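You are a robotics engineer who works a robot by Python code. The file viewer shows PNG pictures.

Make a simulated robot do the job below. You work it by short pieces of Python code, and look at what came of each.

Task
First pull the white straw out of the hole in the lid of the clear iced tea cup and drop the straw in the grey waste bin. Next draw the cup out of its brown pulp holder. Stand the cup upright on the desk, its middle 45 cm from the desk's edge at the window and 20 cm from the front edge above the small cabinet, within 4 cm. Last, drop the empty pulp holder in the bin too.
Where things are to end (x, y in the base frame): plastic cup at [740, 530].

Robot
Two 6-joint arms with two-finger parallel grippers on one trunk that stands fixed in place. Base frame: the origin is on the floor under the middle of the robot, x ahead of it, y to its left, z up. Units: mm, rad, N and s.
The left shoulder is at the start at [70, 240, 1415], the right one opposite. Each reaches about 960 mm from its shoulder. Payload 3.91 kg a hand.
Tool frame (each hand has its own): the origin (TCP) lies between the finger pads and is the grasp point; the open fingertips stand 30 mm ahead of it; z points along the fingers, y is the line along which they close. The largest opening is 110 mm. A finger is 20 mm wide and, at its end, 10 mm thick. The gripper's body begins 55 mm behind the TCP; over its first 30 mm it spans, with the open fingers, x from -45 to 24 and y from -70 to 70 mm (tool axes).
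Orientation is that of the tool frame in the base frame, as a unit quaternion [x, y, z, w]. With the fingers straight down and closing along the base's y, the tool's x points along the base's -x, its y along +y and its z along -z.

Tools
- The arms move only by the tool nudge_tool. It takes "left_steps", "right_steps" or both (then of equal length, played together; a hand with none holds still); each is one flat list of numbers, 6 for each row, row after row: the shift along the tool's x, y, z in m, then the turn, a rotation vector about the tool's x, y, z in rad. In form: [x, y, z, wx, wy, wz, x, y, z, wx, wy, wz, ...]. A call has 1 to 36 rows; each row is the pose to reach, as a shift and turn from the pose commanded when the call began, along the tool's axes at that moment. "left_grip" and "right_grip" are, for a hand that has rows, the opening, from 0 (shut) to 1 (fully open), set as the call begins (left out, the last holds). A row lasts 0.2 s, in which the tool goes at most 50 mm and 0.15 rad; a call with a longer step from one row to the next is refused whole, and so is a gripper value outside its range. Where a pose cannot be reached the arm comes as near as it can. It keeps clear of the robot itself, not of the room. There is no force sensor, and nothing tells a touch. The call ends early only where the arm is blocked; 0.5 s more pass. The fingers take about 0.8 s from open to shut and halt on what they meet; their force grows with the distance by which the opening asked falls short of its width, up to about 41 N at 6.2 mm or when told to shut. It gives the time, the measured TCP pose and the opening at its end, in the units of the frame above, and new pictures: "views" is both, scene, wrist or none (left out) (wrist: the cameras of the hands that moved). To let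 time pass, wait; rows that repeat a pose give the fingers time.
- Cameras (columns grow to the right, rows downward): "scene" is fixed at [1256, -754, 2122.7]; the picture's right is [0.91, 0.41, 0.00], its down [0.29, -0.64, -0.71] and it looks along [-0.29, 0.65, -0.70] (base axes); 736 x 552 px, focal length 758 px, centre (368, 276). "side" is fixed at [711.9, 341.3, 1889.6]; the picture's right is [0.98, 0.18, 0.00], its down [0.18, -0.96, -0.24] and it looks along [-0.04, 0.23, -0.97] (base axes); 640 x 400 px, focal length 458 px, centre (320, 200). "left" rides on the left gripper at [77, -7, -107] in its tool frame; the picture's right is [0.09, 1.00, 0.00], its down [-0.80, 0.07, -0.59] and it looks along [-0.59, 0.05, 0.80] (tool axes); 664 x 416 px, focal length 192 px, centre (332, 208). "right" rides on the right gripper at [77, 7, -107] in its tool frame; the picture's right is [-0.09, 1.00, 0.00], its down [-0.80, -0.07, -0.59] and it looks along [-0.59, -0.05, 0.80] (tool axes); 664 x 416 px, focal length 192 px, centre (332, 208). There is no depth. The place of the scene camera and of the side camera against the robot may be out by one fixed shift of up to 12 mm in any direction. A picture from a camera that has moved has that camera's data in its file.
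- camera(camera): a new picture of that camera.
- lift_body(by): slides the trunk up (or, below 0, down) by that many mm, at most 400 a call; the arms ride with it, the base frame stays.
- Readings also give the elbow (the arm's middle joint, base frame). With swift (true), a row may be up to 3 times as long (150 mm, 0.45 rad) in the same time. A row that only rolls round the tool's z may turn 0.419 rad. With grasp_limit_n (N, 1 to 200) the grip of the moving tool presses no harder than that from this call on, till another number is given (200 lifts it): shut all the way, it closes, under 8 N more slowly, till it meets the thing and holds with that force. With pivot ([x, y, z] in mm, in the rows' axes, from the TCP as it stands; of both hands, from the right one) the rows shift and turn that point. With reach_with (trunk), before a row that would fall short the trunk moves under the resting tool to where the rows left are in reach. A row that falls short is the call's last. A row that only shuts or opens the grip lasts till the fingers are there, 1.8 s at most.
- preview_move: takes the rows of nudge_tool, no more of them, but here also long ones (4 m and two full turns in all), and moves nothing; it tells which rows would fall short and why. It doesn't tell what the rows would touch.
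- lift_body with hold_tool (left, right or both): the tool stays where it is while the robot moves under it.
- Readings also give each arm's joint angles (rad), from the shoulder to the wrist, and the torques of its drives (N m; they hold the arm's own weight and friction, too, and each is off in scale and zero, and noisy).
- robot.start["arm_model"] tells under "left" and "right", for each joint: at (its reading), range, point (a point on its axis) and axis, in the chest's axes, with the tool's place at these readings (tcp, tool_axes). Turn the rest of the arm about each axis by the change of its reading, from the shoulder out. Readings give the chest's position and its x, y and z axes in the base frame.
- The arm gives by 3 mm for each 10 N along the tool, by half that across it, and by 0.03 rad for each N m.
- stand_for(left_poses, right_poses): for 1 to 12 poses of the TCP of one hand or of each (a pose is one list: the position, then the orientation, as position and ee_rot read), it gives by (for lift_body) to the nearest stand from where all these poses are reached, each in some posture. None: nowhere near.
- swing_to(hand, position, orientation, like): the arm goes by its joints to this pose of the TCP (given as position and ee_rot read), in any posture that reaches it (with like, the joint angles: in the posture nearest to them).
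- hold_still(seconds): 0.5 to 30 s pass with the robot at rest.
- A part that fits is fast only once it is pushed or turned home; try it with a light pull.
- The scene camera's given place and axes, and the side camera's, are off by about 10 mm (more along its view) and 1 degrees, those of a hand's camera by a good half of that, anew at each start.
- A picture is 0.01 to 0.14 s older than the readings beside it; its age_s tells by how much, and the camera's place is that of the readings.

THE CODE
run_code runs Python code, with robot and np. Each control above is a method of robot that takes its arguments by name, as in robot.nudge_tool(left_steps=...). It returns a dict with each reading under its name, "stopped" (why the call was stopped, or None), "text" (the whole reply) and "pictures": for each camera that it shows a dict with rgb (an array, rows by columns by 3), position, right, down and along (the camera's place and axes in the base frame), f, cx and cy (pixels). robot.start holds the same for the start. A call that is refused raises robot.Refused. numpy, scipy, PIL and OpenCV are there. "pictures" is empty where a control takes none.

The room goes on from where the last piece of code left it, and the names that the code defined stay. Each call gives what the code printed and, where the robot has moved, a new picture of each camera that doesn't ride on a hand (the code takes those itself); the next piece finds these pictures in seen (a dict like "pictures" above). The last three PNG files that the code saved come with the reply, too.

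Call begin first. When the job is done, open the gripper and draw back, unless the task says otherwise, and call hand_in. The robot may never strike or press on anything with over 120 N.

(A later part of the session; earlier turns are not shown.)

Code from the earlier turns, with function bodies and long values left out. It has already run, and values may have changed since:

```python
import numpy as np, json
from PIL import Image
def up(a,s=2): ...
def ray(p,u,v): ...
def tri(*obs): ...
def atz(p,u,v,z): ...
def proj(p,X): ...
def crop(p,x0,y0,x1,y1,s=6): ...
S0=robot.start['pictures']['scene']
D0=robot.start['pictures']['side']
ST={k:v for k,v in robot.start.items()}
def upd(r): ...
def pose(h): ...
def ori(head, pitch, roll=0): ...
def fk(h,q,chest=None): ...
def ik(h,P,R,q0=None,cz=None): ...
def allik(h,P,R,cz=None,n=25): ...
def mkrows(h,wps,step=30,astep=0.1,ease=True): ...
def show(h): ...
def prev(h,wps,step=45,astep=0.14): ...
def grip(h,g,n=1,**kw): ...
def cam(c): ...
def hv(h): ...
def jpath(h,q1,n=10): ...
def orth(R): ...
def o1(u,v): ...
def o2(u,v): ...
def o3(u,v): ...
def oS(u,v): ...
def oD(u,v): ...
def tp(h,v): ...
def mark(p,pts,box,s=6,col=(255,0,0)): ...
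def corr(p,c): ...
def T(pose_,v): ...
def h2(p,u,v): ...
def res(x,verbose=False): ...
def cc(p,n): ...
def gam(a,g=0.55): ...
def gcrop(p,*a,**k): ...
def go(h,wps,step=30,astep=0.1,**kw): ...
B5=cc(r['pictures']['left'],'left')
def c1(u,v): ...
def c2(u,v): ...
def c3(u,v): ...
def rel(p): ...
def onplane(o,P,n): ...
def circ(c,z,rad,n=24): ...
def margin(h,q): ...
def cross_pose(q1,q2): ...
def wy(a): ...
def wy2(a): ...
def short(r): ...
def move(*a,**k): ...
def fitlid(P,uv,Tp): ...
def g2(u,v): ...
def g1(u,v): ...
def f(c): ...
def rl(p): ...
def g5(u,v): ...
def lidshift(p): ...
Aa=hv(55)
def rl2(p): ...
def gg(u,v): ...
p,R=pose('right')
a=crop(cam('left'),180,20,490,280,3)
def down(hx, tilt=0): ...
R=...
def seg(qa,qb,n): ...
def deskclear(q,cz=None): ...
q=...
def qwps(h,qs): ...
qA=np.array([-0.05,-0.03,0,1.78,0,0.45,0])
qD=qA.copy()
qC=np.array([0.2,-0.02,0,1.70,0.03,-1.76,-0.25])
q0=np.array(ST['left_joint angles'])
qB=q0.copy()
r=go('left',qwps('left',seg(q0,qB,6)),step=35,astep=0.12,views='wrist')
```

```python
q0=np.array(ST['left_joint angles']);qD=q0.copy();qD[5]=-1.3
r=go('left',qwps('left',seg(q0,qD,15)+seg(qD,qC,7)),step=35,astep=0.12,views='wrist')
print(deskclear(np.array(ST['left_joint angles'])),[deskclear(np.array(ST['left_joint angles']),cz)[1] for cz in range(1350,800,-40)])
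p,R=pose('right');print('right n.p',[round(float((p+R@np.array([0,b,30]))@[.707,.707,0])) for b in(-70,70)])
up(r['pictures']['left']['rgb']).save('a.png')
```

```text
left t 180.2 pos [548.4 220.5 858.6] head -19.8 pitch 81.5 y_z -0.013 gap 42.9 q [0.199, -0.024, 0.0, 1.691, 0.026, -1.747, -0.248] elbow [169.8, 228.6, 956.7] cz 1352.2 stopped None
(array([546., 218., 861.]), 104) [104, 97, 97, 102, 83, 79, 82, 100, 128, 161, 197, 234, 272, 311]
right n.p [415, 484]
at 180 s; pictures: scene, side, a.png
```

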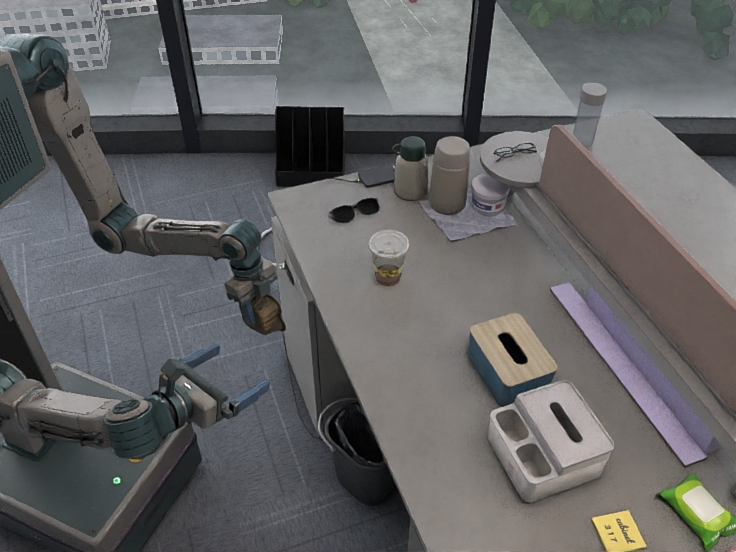

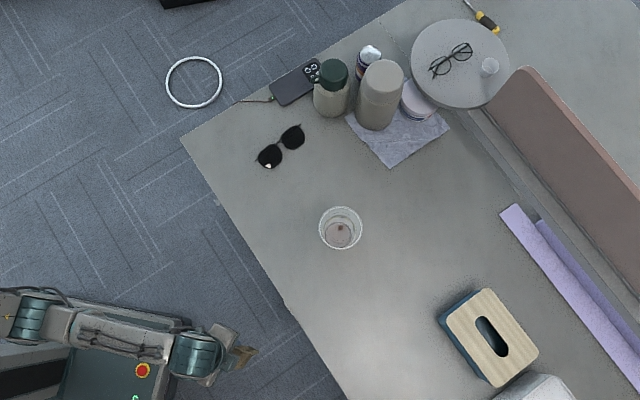

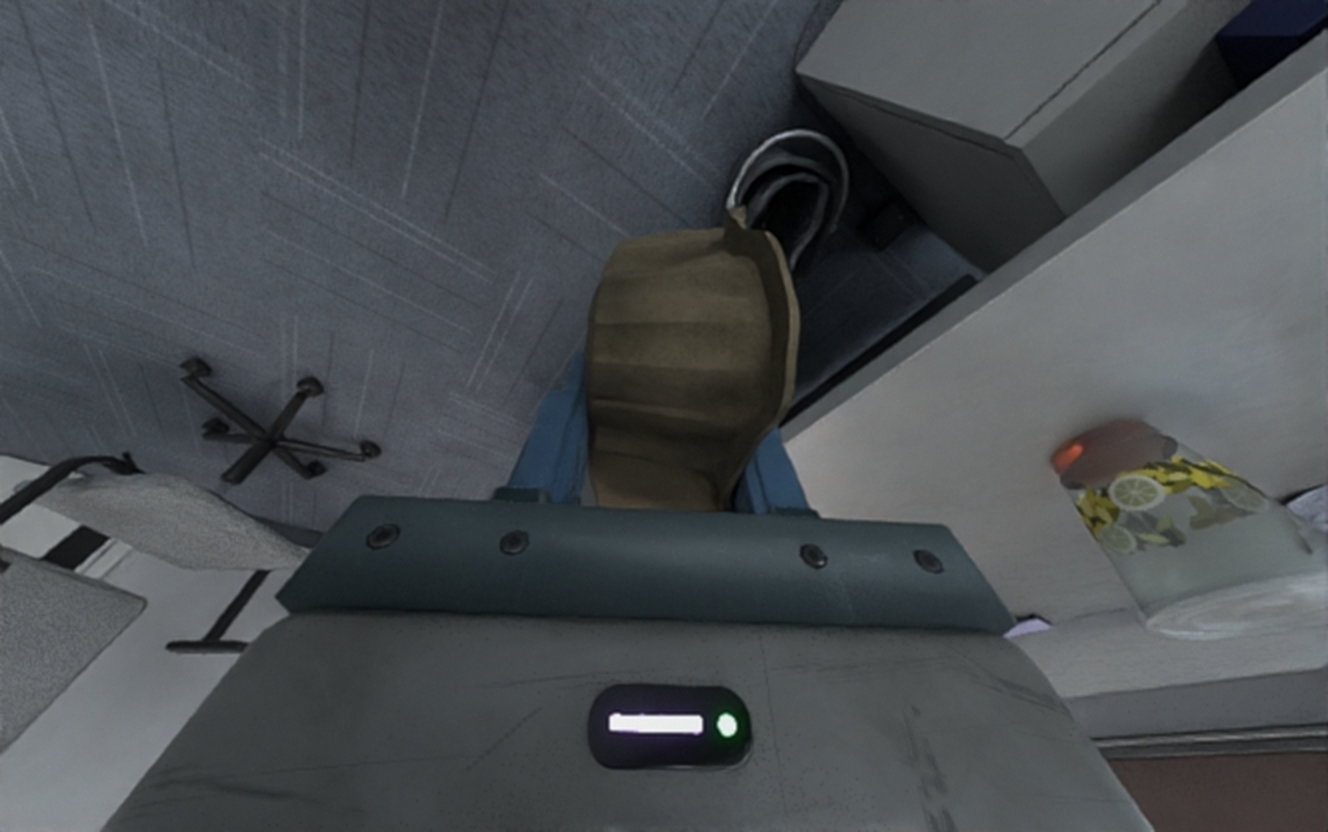

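```python
r=upd(robot.lift_body(by=-400));show('left')
r=upd(robot.lift_body(by=-70));show('left');show('right')
K1=cc(cam('left'),'left');KR1=cc(cam('right'),'right')
up(gam(K1['rgb'])).save('a.png');up(gam(KR1['rgb'])).save('b.png')
```

```text
left t 185.7 pos [548.5 221.3 460.5] head -19.7 pitch 81.4 y_z -0.013 gap 42.9 q [0.201, -0.023, 0.0, 1.684, 0.028, -1.742, -0.248] elbow [170.7, 230.1, 555.7] cz 954.2 stopped None
left t 187.2 pos [548.4 221.5 390. ] head -19.8 pitch 81.5 y_z -0.013 gap 42.9 q [0.201, -0.024, 0.0, 1.677, 0.024, -1.737, -0.248] elbow [170.1, 232.0, 490.2] cz 885.8 stopped None
right t 187.2 pos [ 727.5 -128.8  651.6] head 74.8 pitch 15.1 y_z -0.000 gap 109.9 q [0.672, 0.124, 0.0, 1.3, 1.344, -1.47, 2.018] elbow [340.5, -289.0, 581.3] cz 885.8 stopped None
at 187 s; pictures: scene, side, a.png, b.png
```

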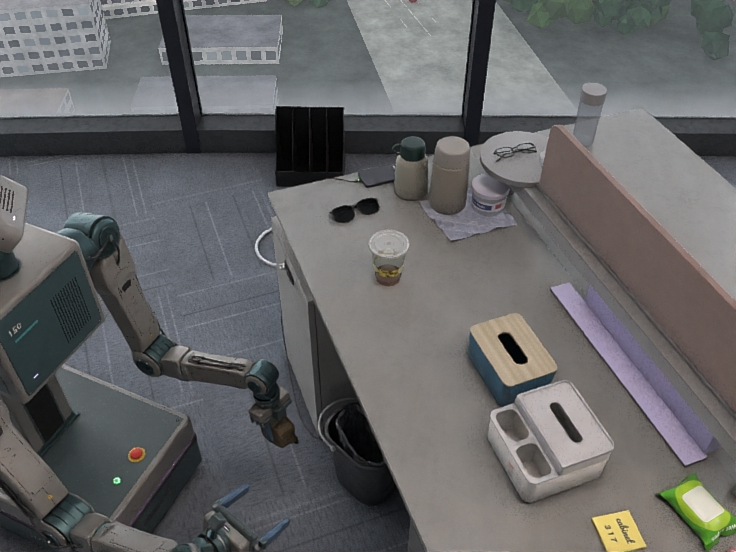

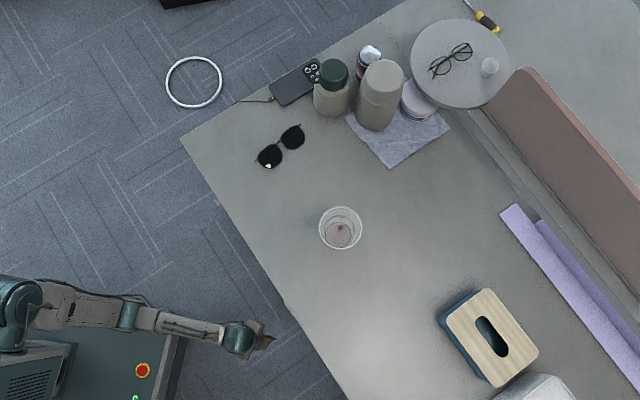

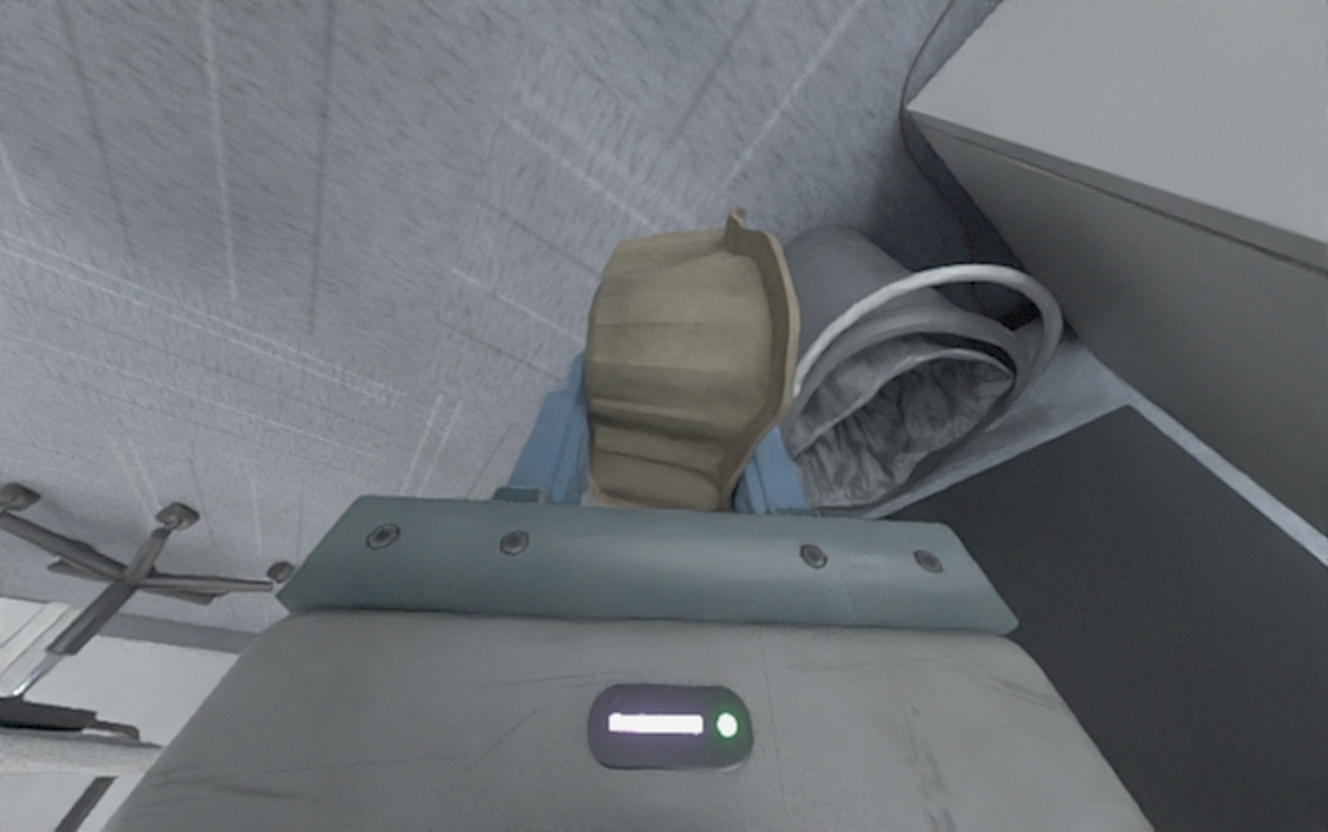

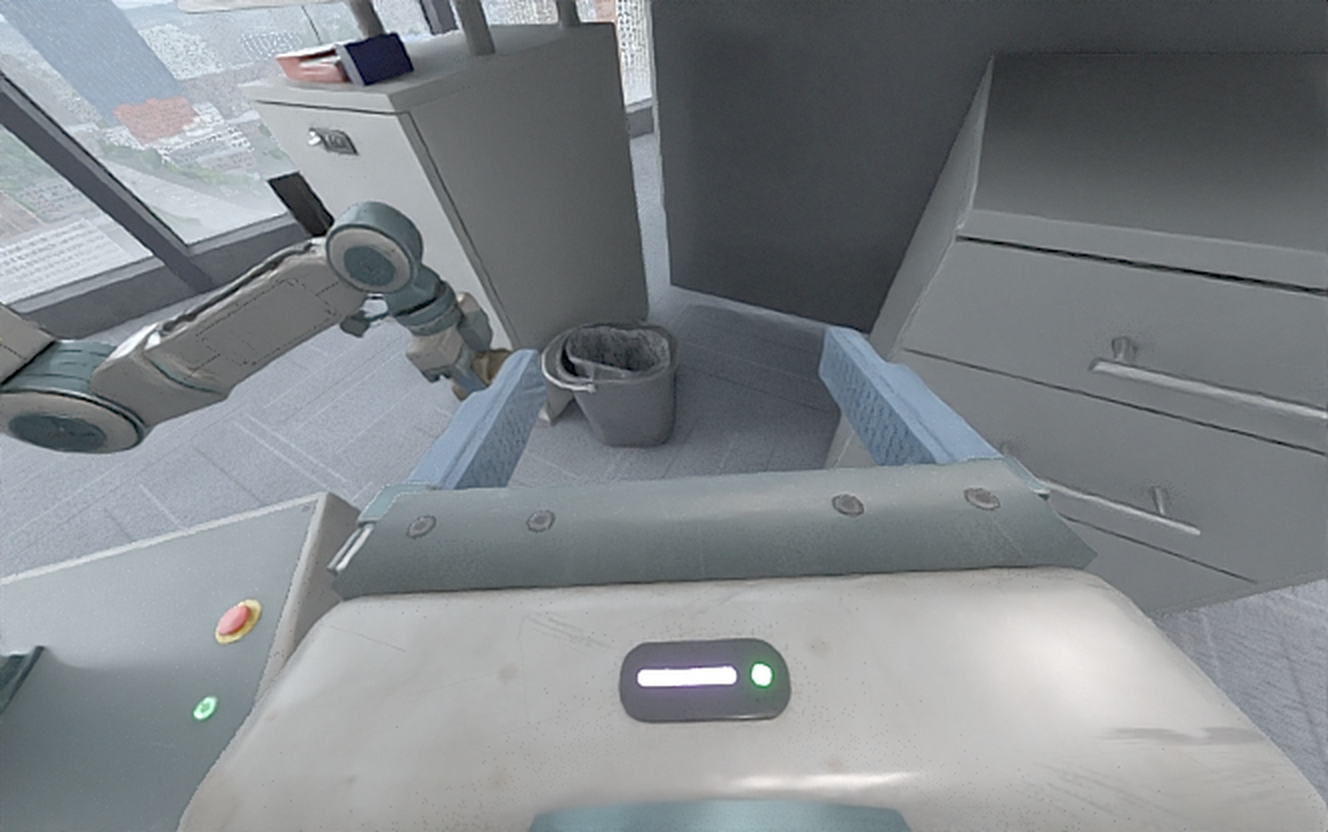

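```python
r=go('left',[((610,270,435),down(157,5))],step=20)
r=upd(robot.lift_body(by=-55));show('left')
r=go('left',[((741,371,378),down(152))],step=16,views='both')
K2=cc(r['pictures']['left'],'left');KR2=cc(cam('right'),'right');TK=pose('left')
up(gam(K2['rgb'])).save('a.png');gcrop(KR2,250,100,400,250,6).save('b.png');gcrop(r['pictures']['scene'],280,350,420,520,5).save('c.png')
```

```text
left t 189.0 pos [609.  269.6 434.6] head -23.2 pitch 84.9 y_z 0.000 gap 42.9 q [0.4, 0.082, 0.0, 1.529, 0.119, -1.845, -0.398] elbow [248.4, 274.0, 518.4] cz 885.8 stopped None
left t 190.2 pos [608.9 270.7 379.4] head -23.2 pitch 84.9 y_z 0.000 gap 42.9 q [0.403, 0.084, 0.0, 1.534, 0.119, -1.852, -0.398] elbow [249.6, 273.7, 460.6] cz 829.3 stopped None
left t 193.0 pos [742.1 371.1 379.4] head -175.6 pitch 89.6 y_z -0.003 gap 43.0 q [0.841, 0.192, 0.0, 0.763, 0.127, -1.616, -0.628] elbow [383.7, 317.8, 579.1] cz 829.3 stopped None
at 193 s; pictures: scene, side, a.png, b.png, c.png
```

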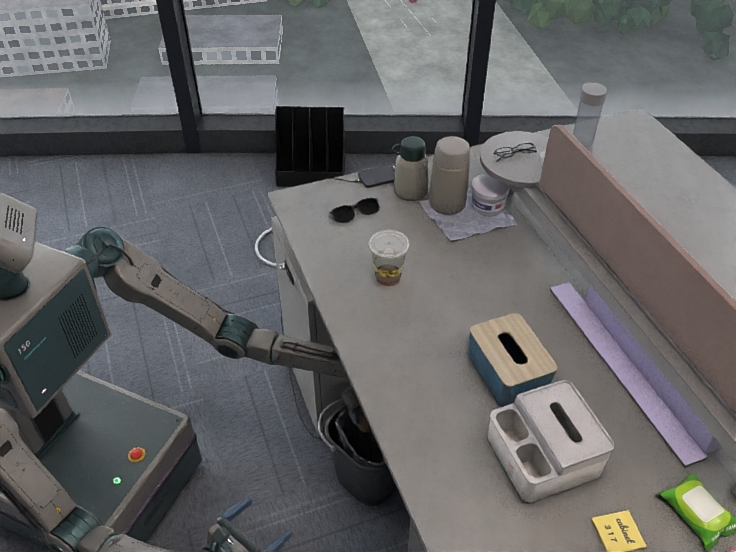

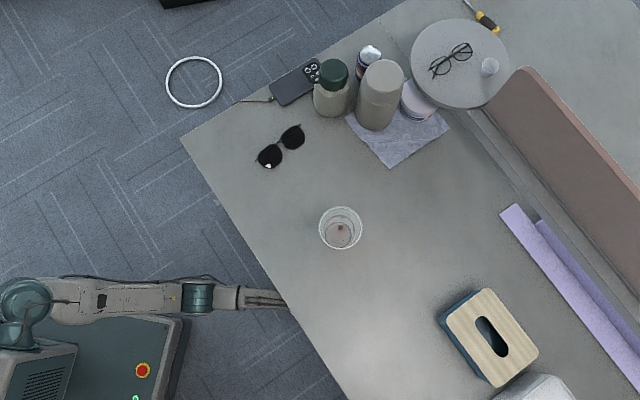

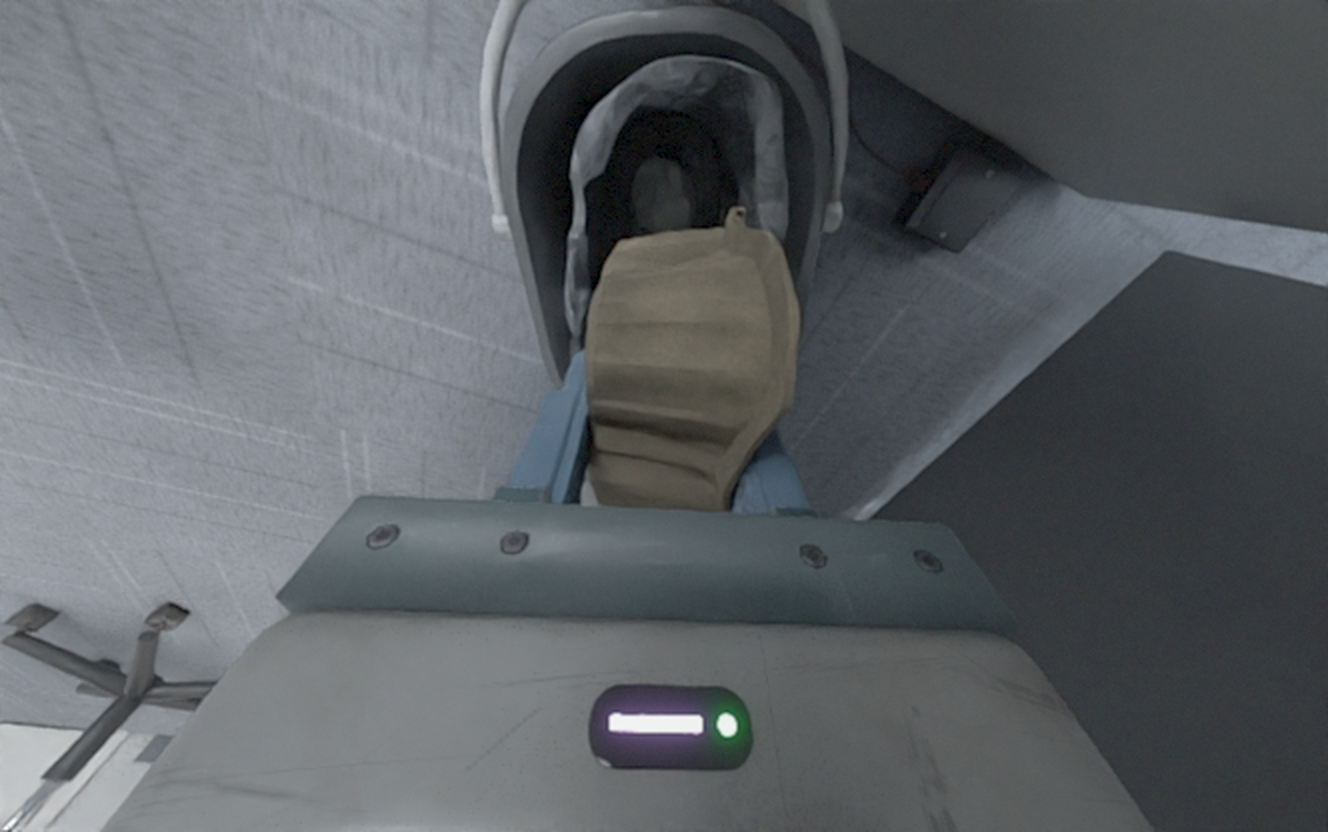

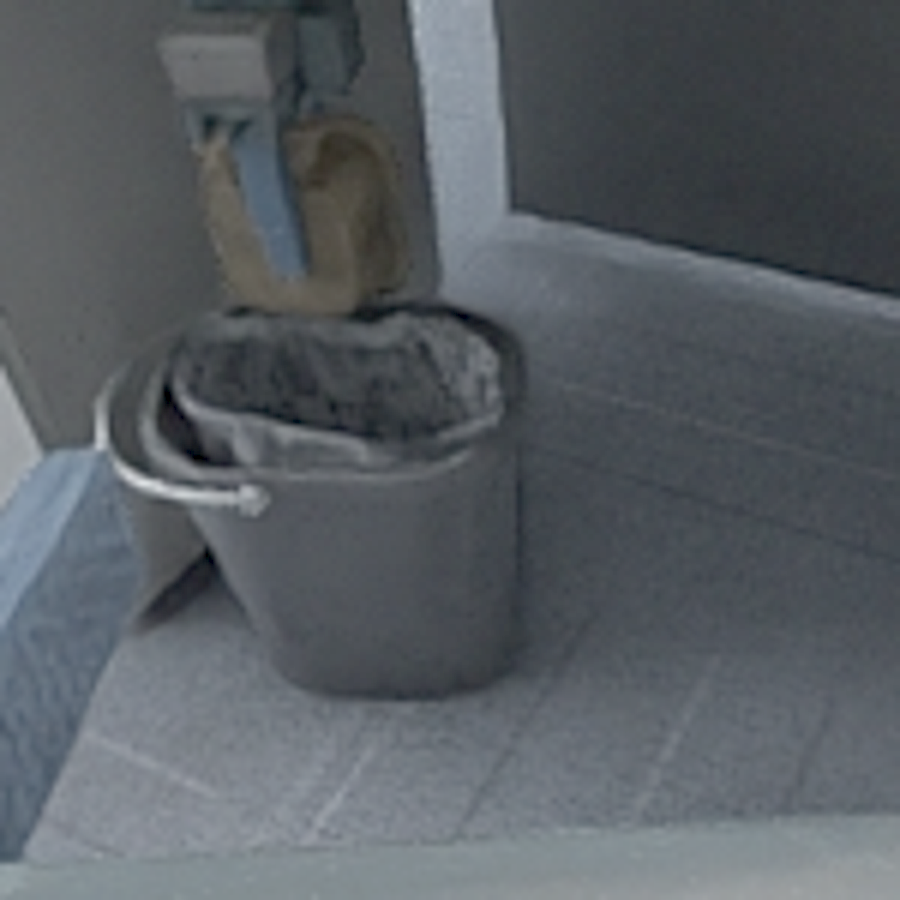

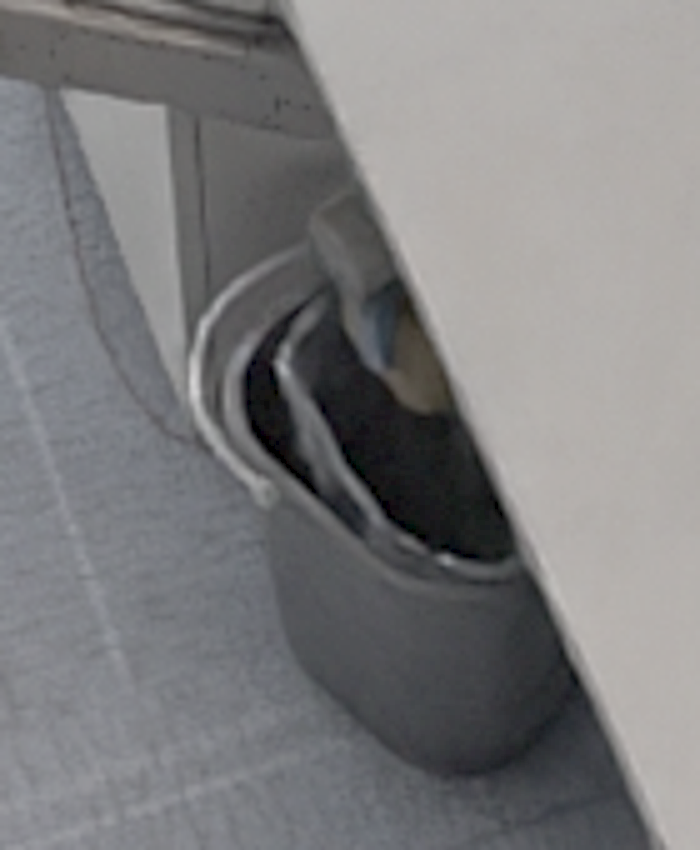

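```python
for uv in [(690,62),(620,90),(577,170),(580,230),(570,320),(770,90),(785,160),(785,225),(500,222),(833,213)]:
    X=atz(K2,uv[0]/2-.5,uv[1]/2-.5,255);print(uv,X,(TK[1].T@(X-TK[0])).round())
for uv in [(175,380),(250,420),(380,442),(495,400),(480,345),(410,312),(340,325),(220,318)]:
    X=atz(KR2,250+uv[0]/6-.5,100+uv[1]/6-.5,255);print(uv,X,(TK[1].T@(X-TK[0])).round())
```

```text
(690, 62) [652.6 425.4 255. ] [104.   6. 125.]
(620, 90) [649.  393.4 255. ] [ 92. -24. 125.]
(577, 170) [667.6 360.3 255. ] [ 60. -44. 125.]
(580, 230) [691.6 347.8 255. ] [ 33. -44. 125.]
(570, 320) [732.9 316.4 255. ] [-18. -52. 124.]
(770, 90) [675.1 455.  255. ] [ 98.  43. 125.]
(785, 160) [703.6 455.5 255. ] [ 73.  57. 125.]
(785, 225) [732.1 449.2 255. ] [ 45.  65. 124.]
(500, 222) [671.7 311.  255. ] [ 33. -86. 125.]
(833, 213) [736.3 473.5 255. ] [ 53.  88. 124.]
(175, 380) [646.5 416.5 255. ] [105.  -5. 125.]
(250, 420) [685.1 359.6 255. ] [ 44. -37. 125.]
(380, 442) [753.9 310.2 255. ] [-40. -48. 124.]
(495, 400) [826.7 320.1 255. ] [-99.  -5. 124.]
(480, 345) [833.3 374.2 255. ] [-80.  46. 124.]
(410, 312) [801.1 425.3 255. ] [-27.  76. 124.]
(340, 325) [755.6 430.2 255. ] [ 15.  59. 124.]
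(220, 318) [682.9 470.1 255. ] [ 98.  60. 125.]
at 193 s; pictures: none, as the robot has not moved
```

```python
p,R=pose('left')
r=go('left',[(p+R@np.array([10,5,0]),down(152))],step=6)
r=upd(robot.lift_body(by=-60));show('left')
p,R=pose('left')
r=go('left',[((p[0],p[1],283),R)],step=8,views='both')
up(gam(r['pictures']['left']['rgb'])).save('a.png');gcrop(cam('right'),250,80,400,230,6).save('b.png')
```

```text
left t 194.0 pos [736.1 378.2 377.4] head 49.6 pitch 89.7 y_z 0.004 gap 43.0 q [0.815, 0.206, 0.0, 0.805, 0.14, -1.623, -0.625] elbow [377.3, 326.1, 570.1] cz 829.3 stopped None
left t 195.5 pos [733.8 378.6 318.5] head 49.6 pitch 89.7 y_z 0.004 gap 43.0 q [0.815, 0.206, 0.0, 0.808, 0.14, -1.627, -0.623] elbow [376.6, 321.3, 505.4] cz 769.0 stopped None
left t 196.8 pos [733.7 379.5 281.7] head 49.6 pitch 89.7 y_z 0.004 gap 43.0 q [0.82, 0.201, 0.0, 0.703, 0.134, -1.527, -0.634] elbow [378.3, 322.5, 509.6] cz 769.0 stopped None
at 197 s; pictures: scene, side, a.png, b.png
```

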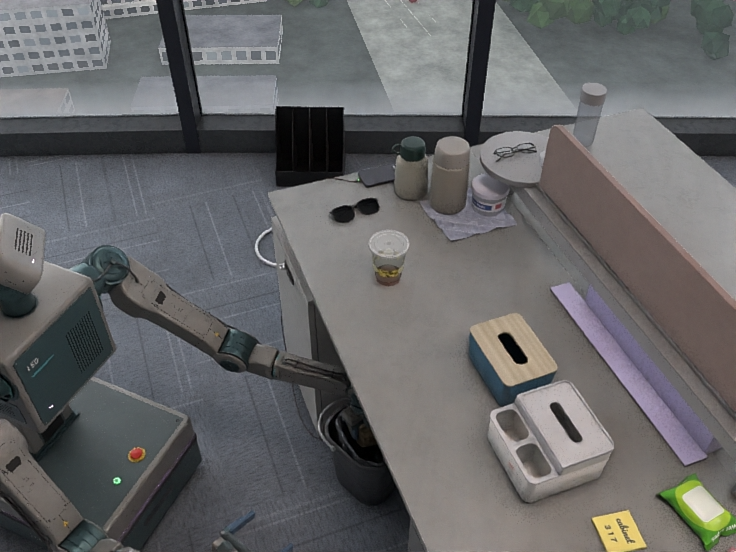

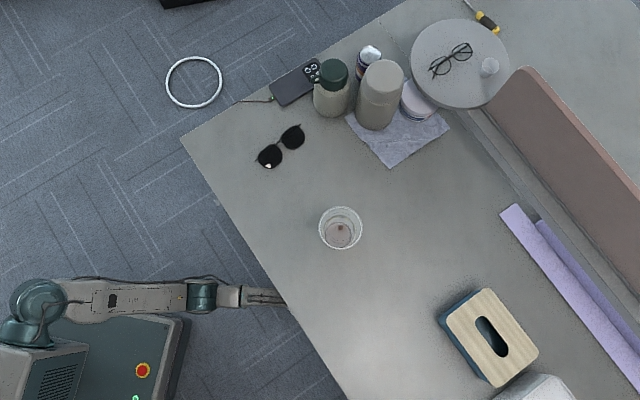

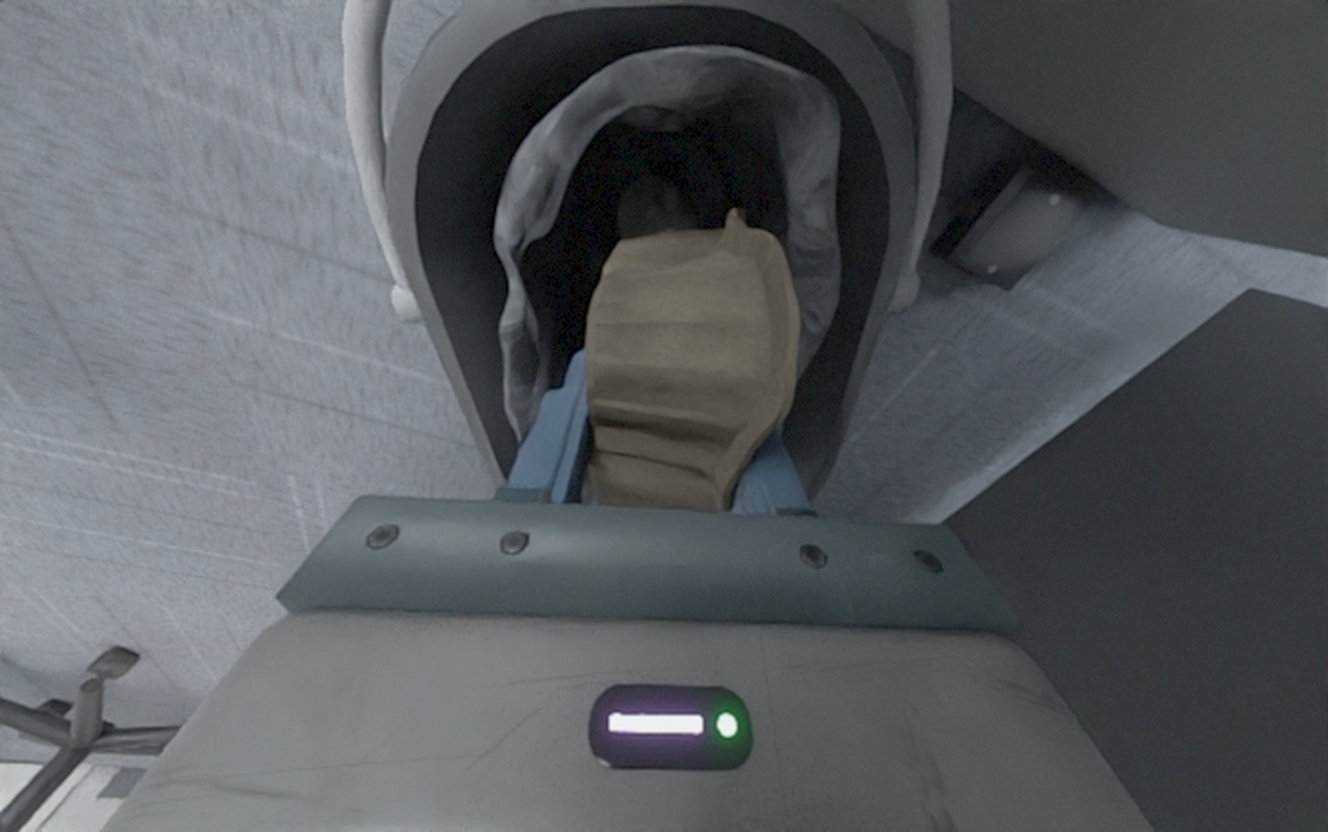

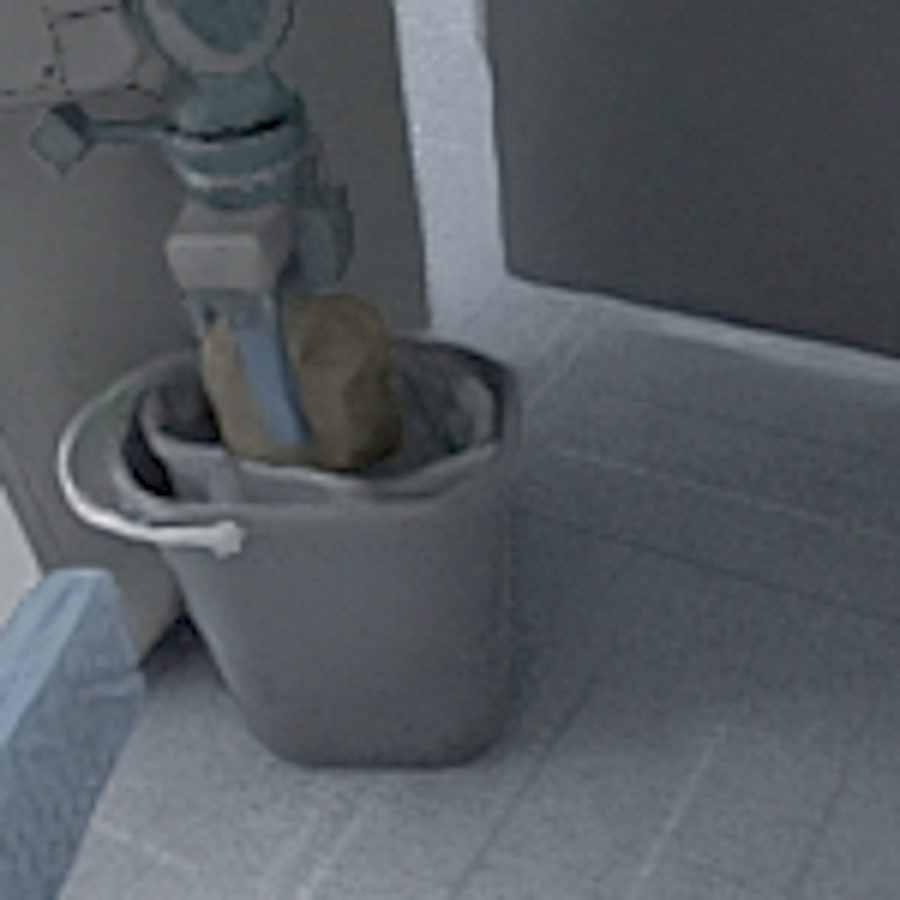

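```python
r=grip('left',0.66,n=5)
r=upd(robot.hold_still(seconds=1.5))
a=cam('left');up(gam(a['rgb'])).save('a.png')
p,R=pose('left')
r=go('left',[((p[0],p[1],350),R)],step=12,views='wrist')
K3=cc(r['pictures']['left'],'left')
Image.fromarray(gam(crop(K3,220,0,450,260,4),0.45)).save('b.png');gcrop(cam('right'),250,80,400,230,6).save('c.png')
```

```text
left t 198.4 pos [733.3 378.2 282.4] head 76.2 pitch 89.7 y_z 0.006 gap 72.6 q [0.82, 0.199, 0.0, 0.702, 0.134, -1.525, -0.634] elbow [377.7, 324.3, 507.8] cz 769.0 stopped None
left t 202.6 pos [732.3 379.4 349.6] head 76.2 pitch 89.7 y_z 0.006 gap 72.6 q [0.817, 0.215, 0.0, 0.894, 0.147, -1.714, -0.618] elbow [379.6, 330.5, 507.6] cz 769.0 stopped None
at 203 s; pictures: scene, side, a.png, b.png, c.png
```

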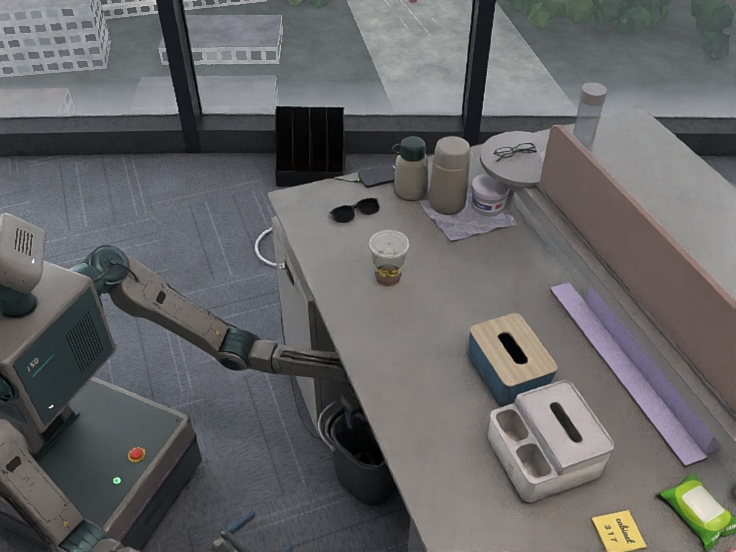

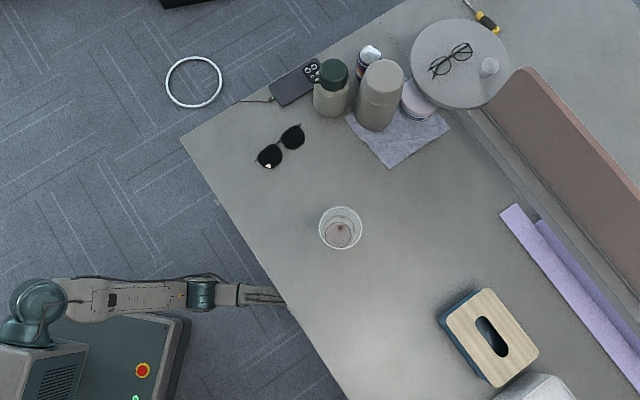

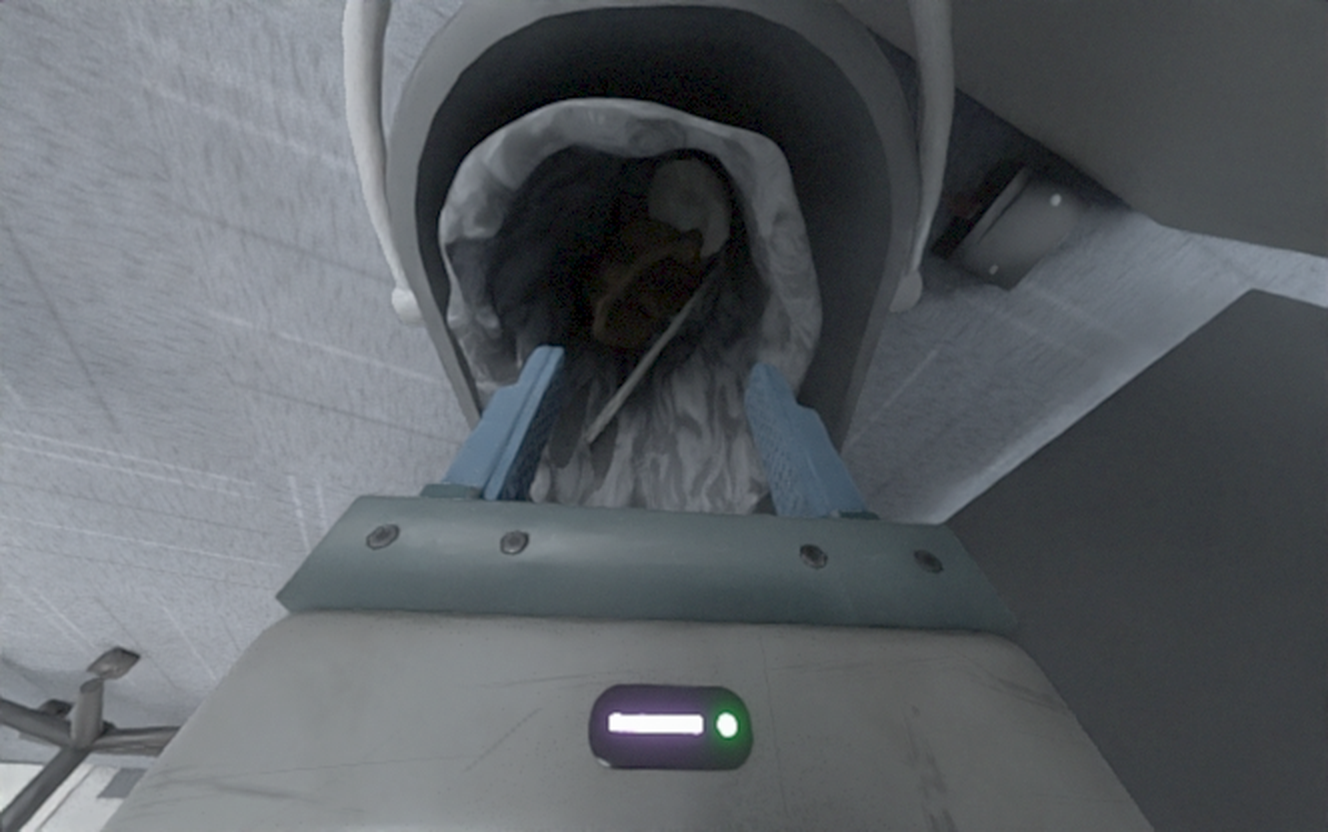

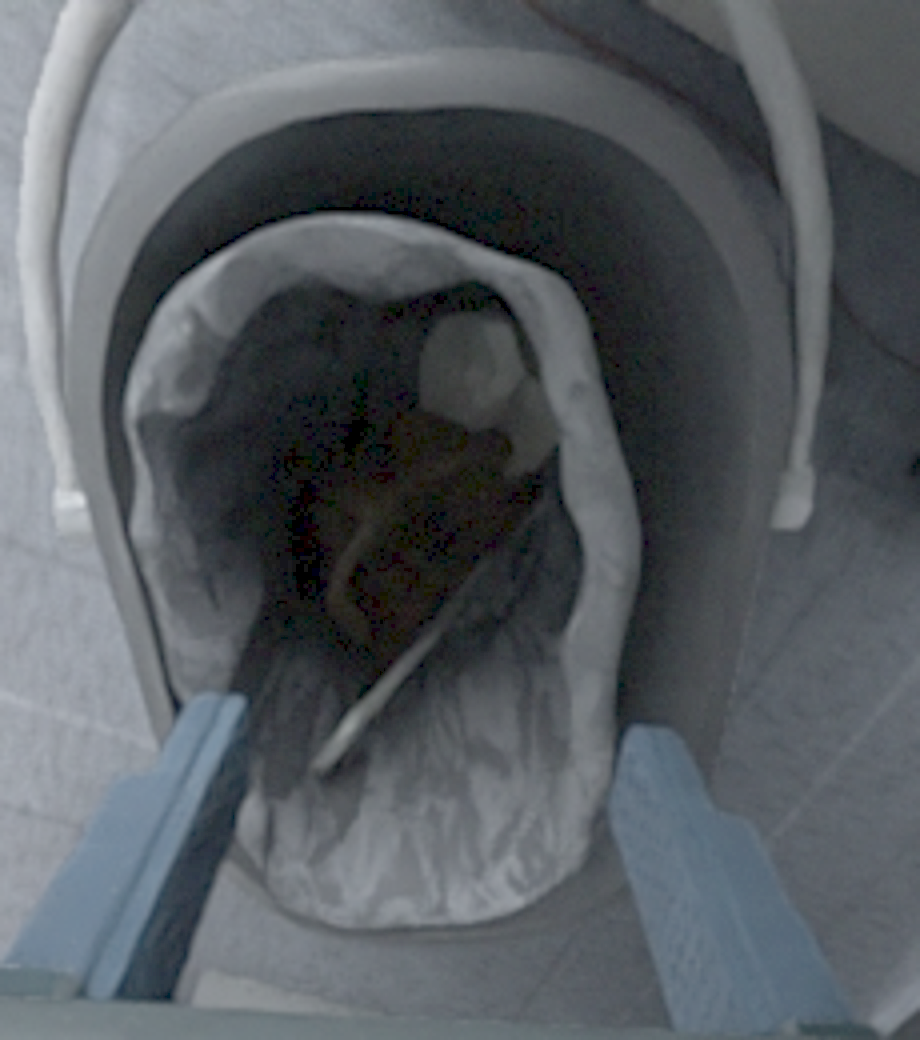

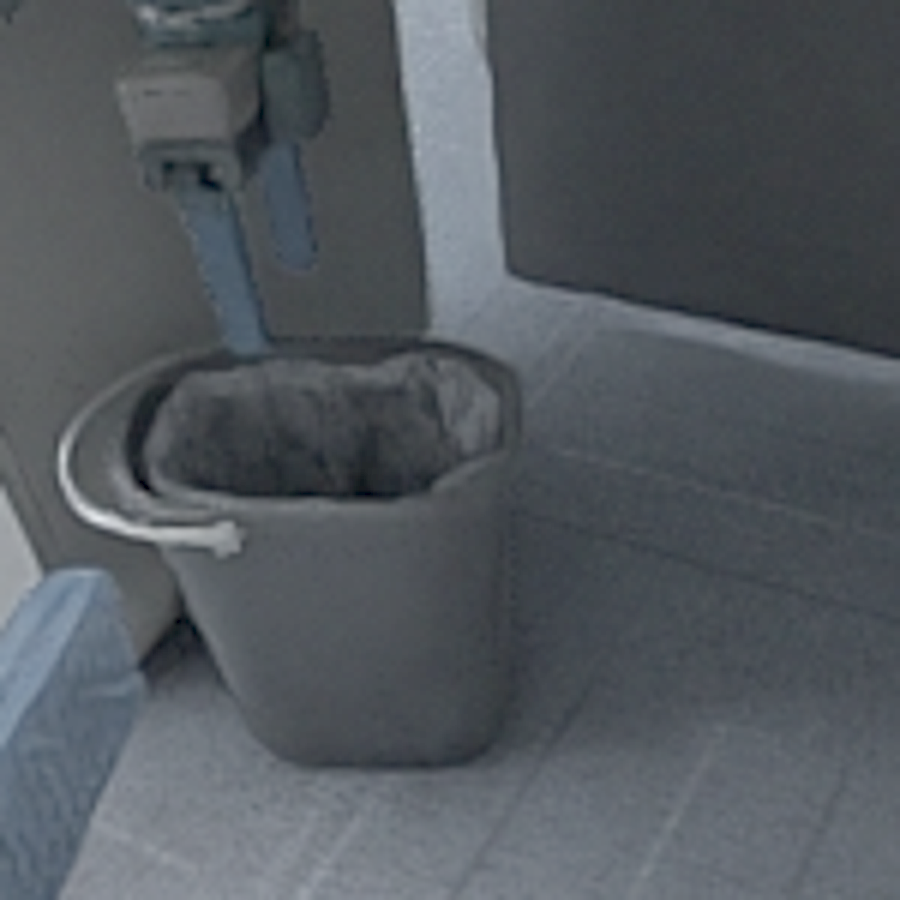

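```python
r=go('left',[((640,300,345),down(157,8)),((540,225,330),down(162,18))],step=20,left_grip=1.0)
cl=[deskclear(np.array(ST['left_joint angles']),cz)[1] for cz in range(770,1420,40)];print(cl)
assert min(cl)>50
r=upd(robot.lift_body(by=330));r=upd(robot.lift_body(by=300));show('left');show('right')
r=upd(robot.hold_still(seconds=1))
SF=cam('scene');DF=cam('side')
Image.fromarray(np.hstack([np.asarray(crop(S0,260,70,560,310,2)),np.asarray(crop(SF,260,70,560,310,2))])).save('a.png')
Image.fromarray(np.hstack([np.asarray(crop(D0,170,10,500,270,2)),np.asarray(crop(DF,170,10,500,270,2))])).save('b.png')
c=tri((cc(SF,'scene'),340+343/7-.5,200+304/7-.5),(cc(DF,'side'),290+353/7-.5,180+333/7-.5))[0];print('lid centre',c)
corner=np.array([286.7,709.5]);t=np.array([828.8,164.8])-corner;t/=np.linalg.norm(t);n=np.array([-t[1],t[0]])
print('from window edge %.0f, from front edge %.0f'%((c[:2]-corner)@t,(c[:2]-corner)@n))
```

```text
left t 206.0 pos [543.6 224.6 331.8] head -18.1 pitch 71.7 y_z 0.000 gap 109.9 q [0.162, 0.01, 0.0, 1.88, 0.108, -1.735, -0.281] elbow [154.4, 242.2, 367.5] cz 769.2 stopped None
[311, 273, 236, 199, 164, 131, 104, 88, 86, 89, 102, 94, 94, 104, 127, 156, 190]
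left t 215.1 pos [543.9 225.4 961.4] head -18.2 pitch 71.8 y_z -0.000 gap 109.9 q [0.161, 0.01, 0.0, 1.888, 0.11, -1.742, -0.281] elbow [156.5, 249.0, 995.0] cz 1395.8 stopped None
right t 215.1 pos [ 729.7 -128.2 1165.4] head 74.7 pitch 15.1 y_z 0.001 gap 109.9 q [0.674, 0.124, 0.0, 1.307, 1.342, -1.471, 2.026] elbow [339.7, -290.8, 1093.7] cz 1395.8 stopped None
lid centre [738.4 534.2 868.1]
from window edge 443, from front edge 197
at 216 s; pictures: scene, side, a.png, b.png
```

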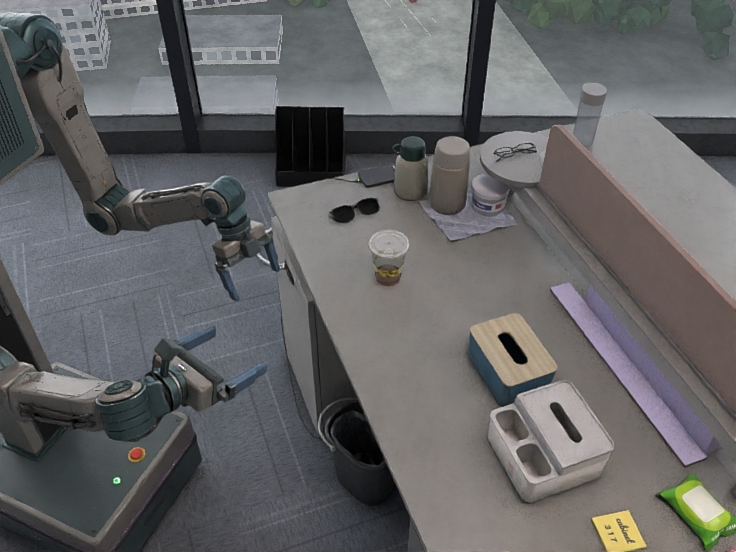

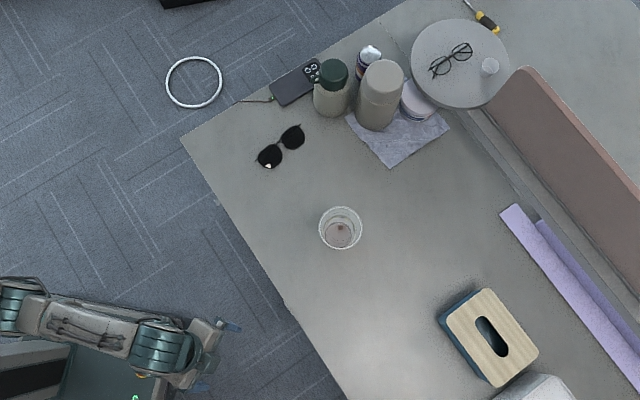

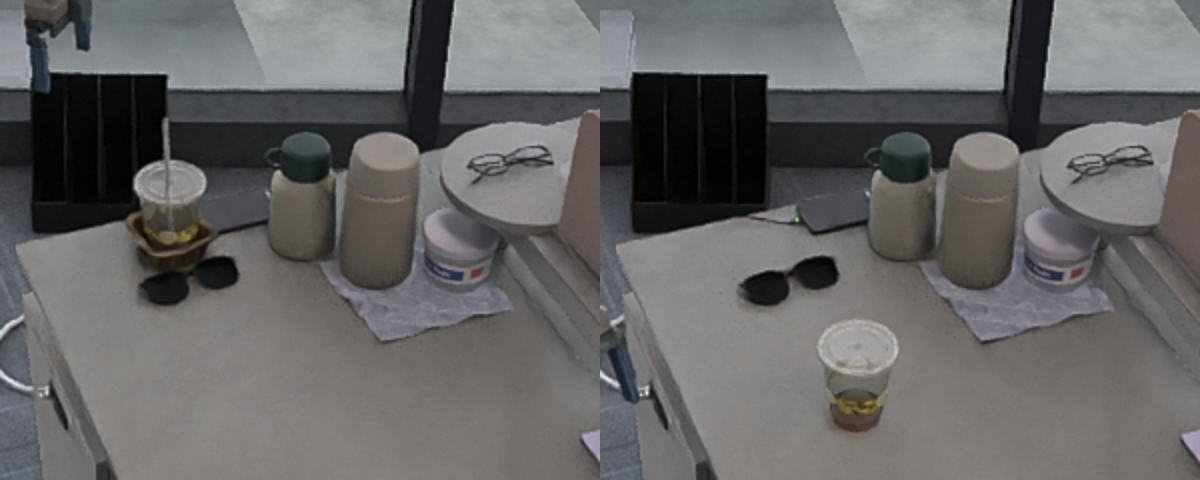

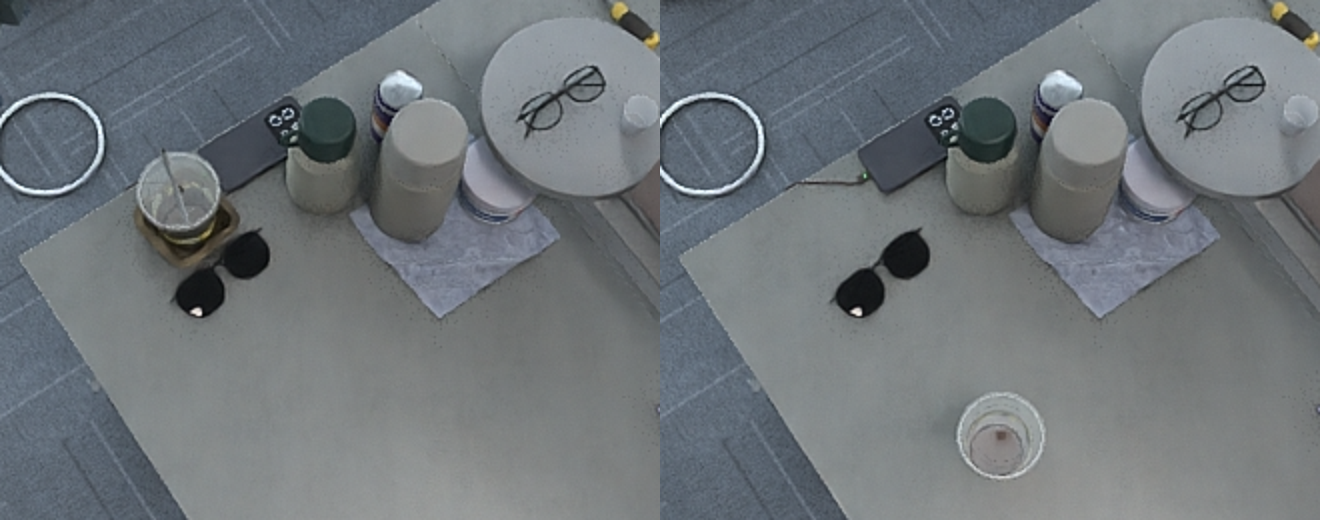

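Request:
hand_in()

```text
Handed in.
```

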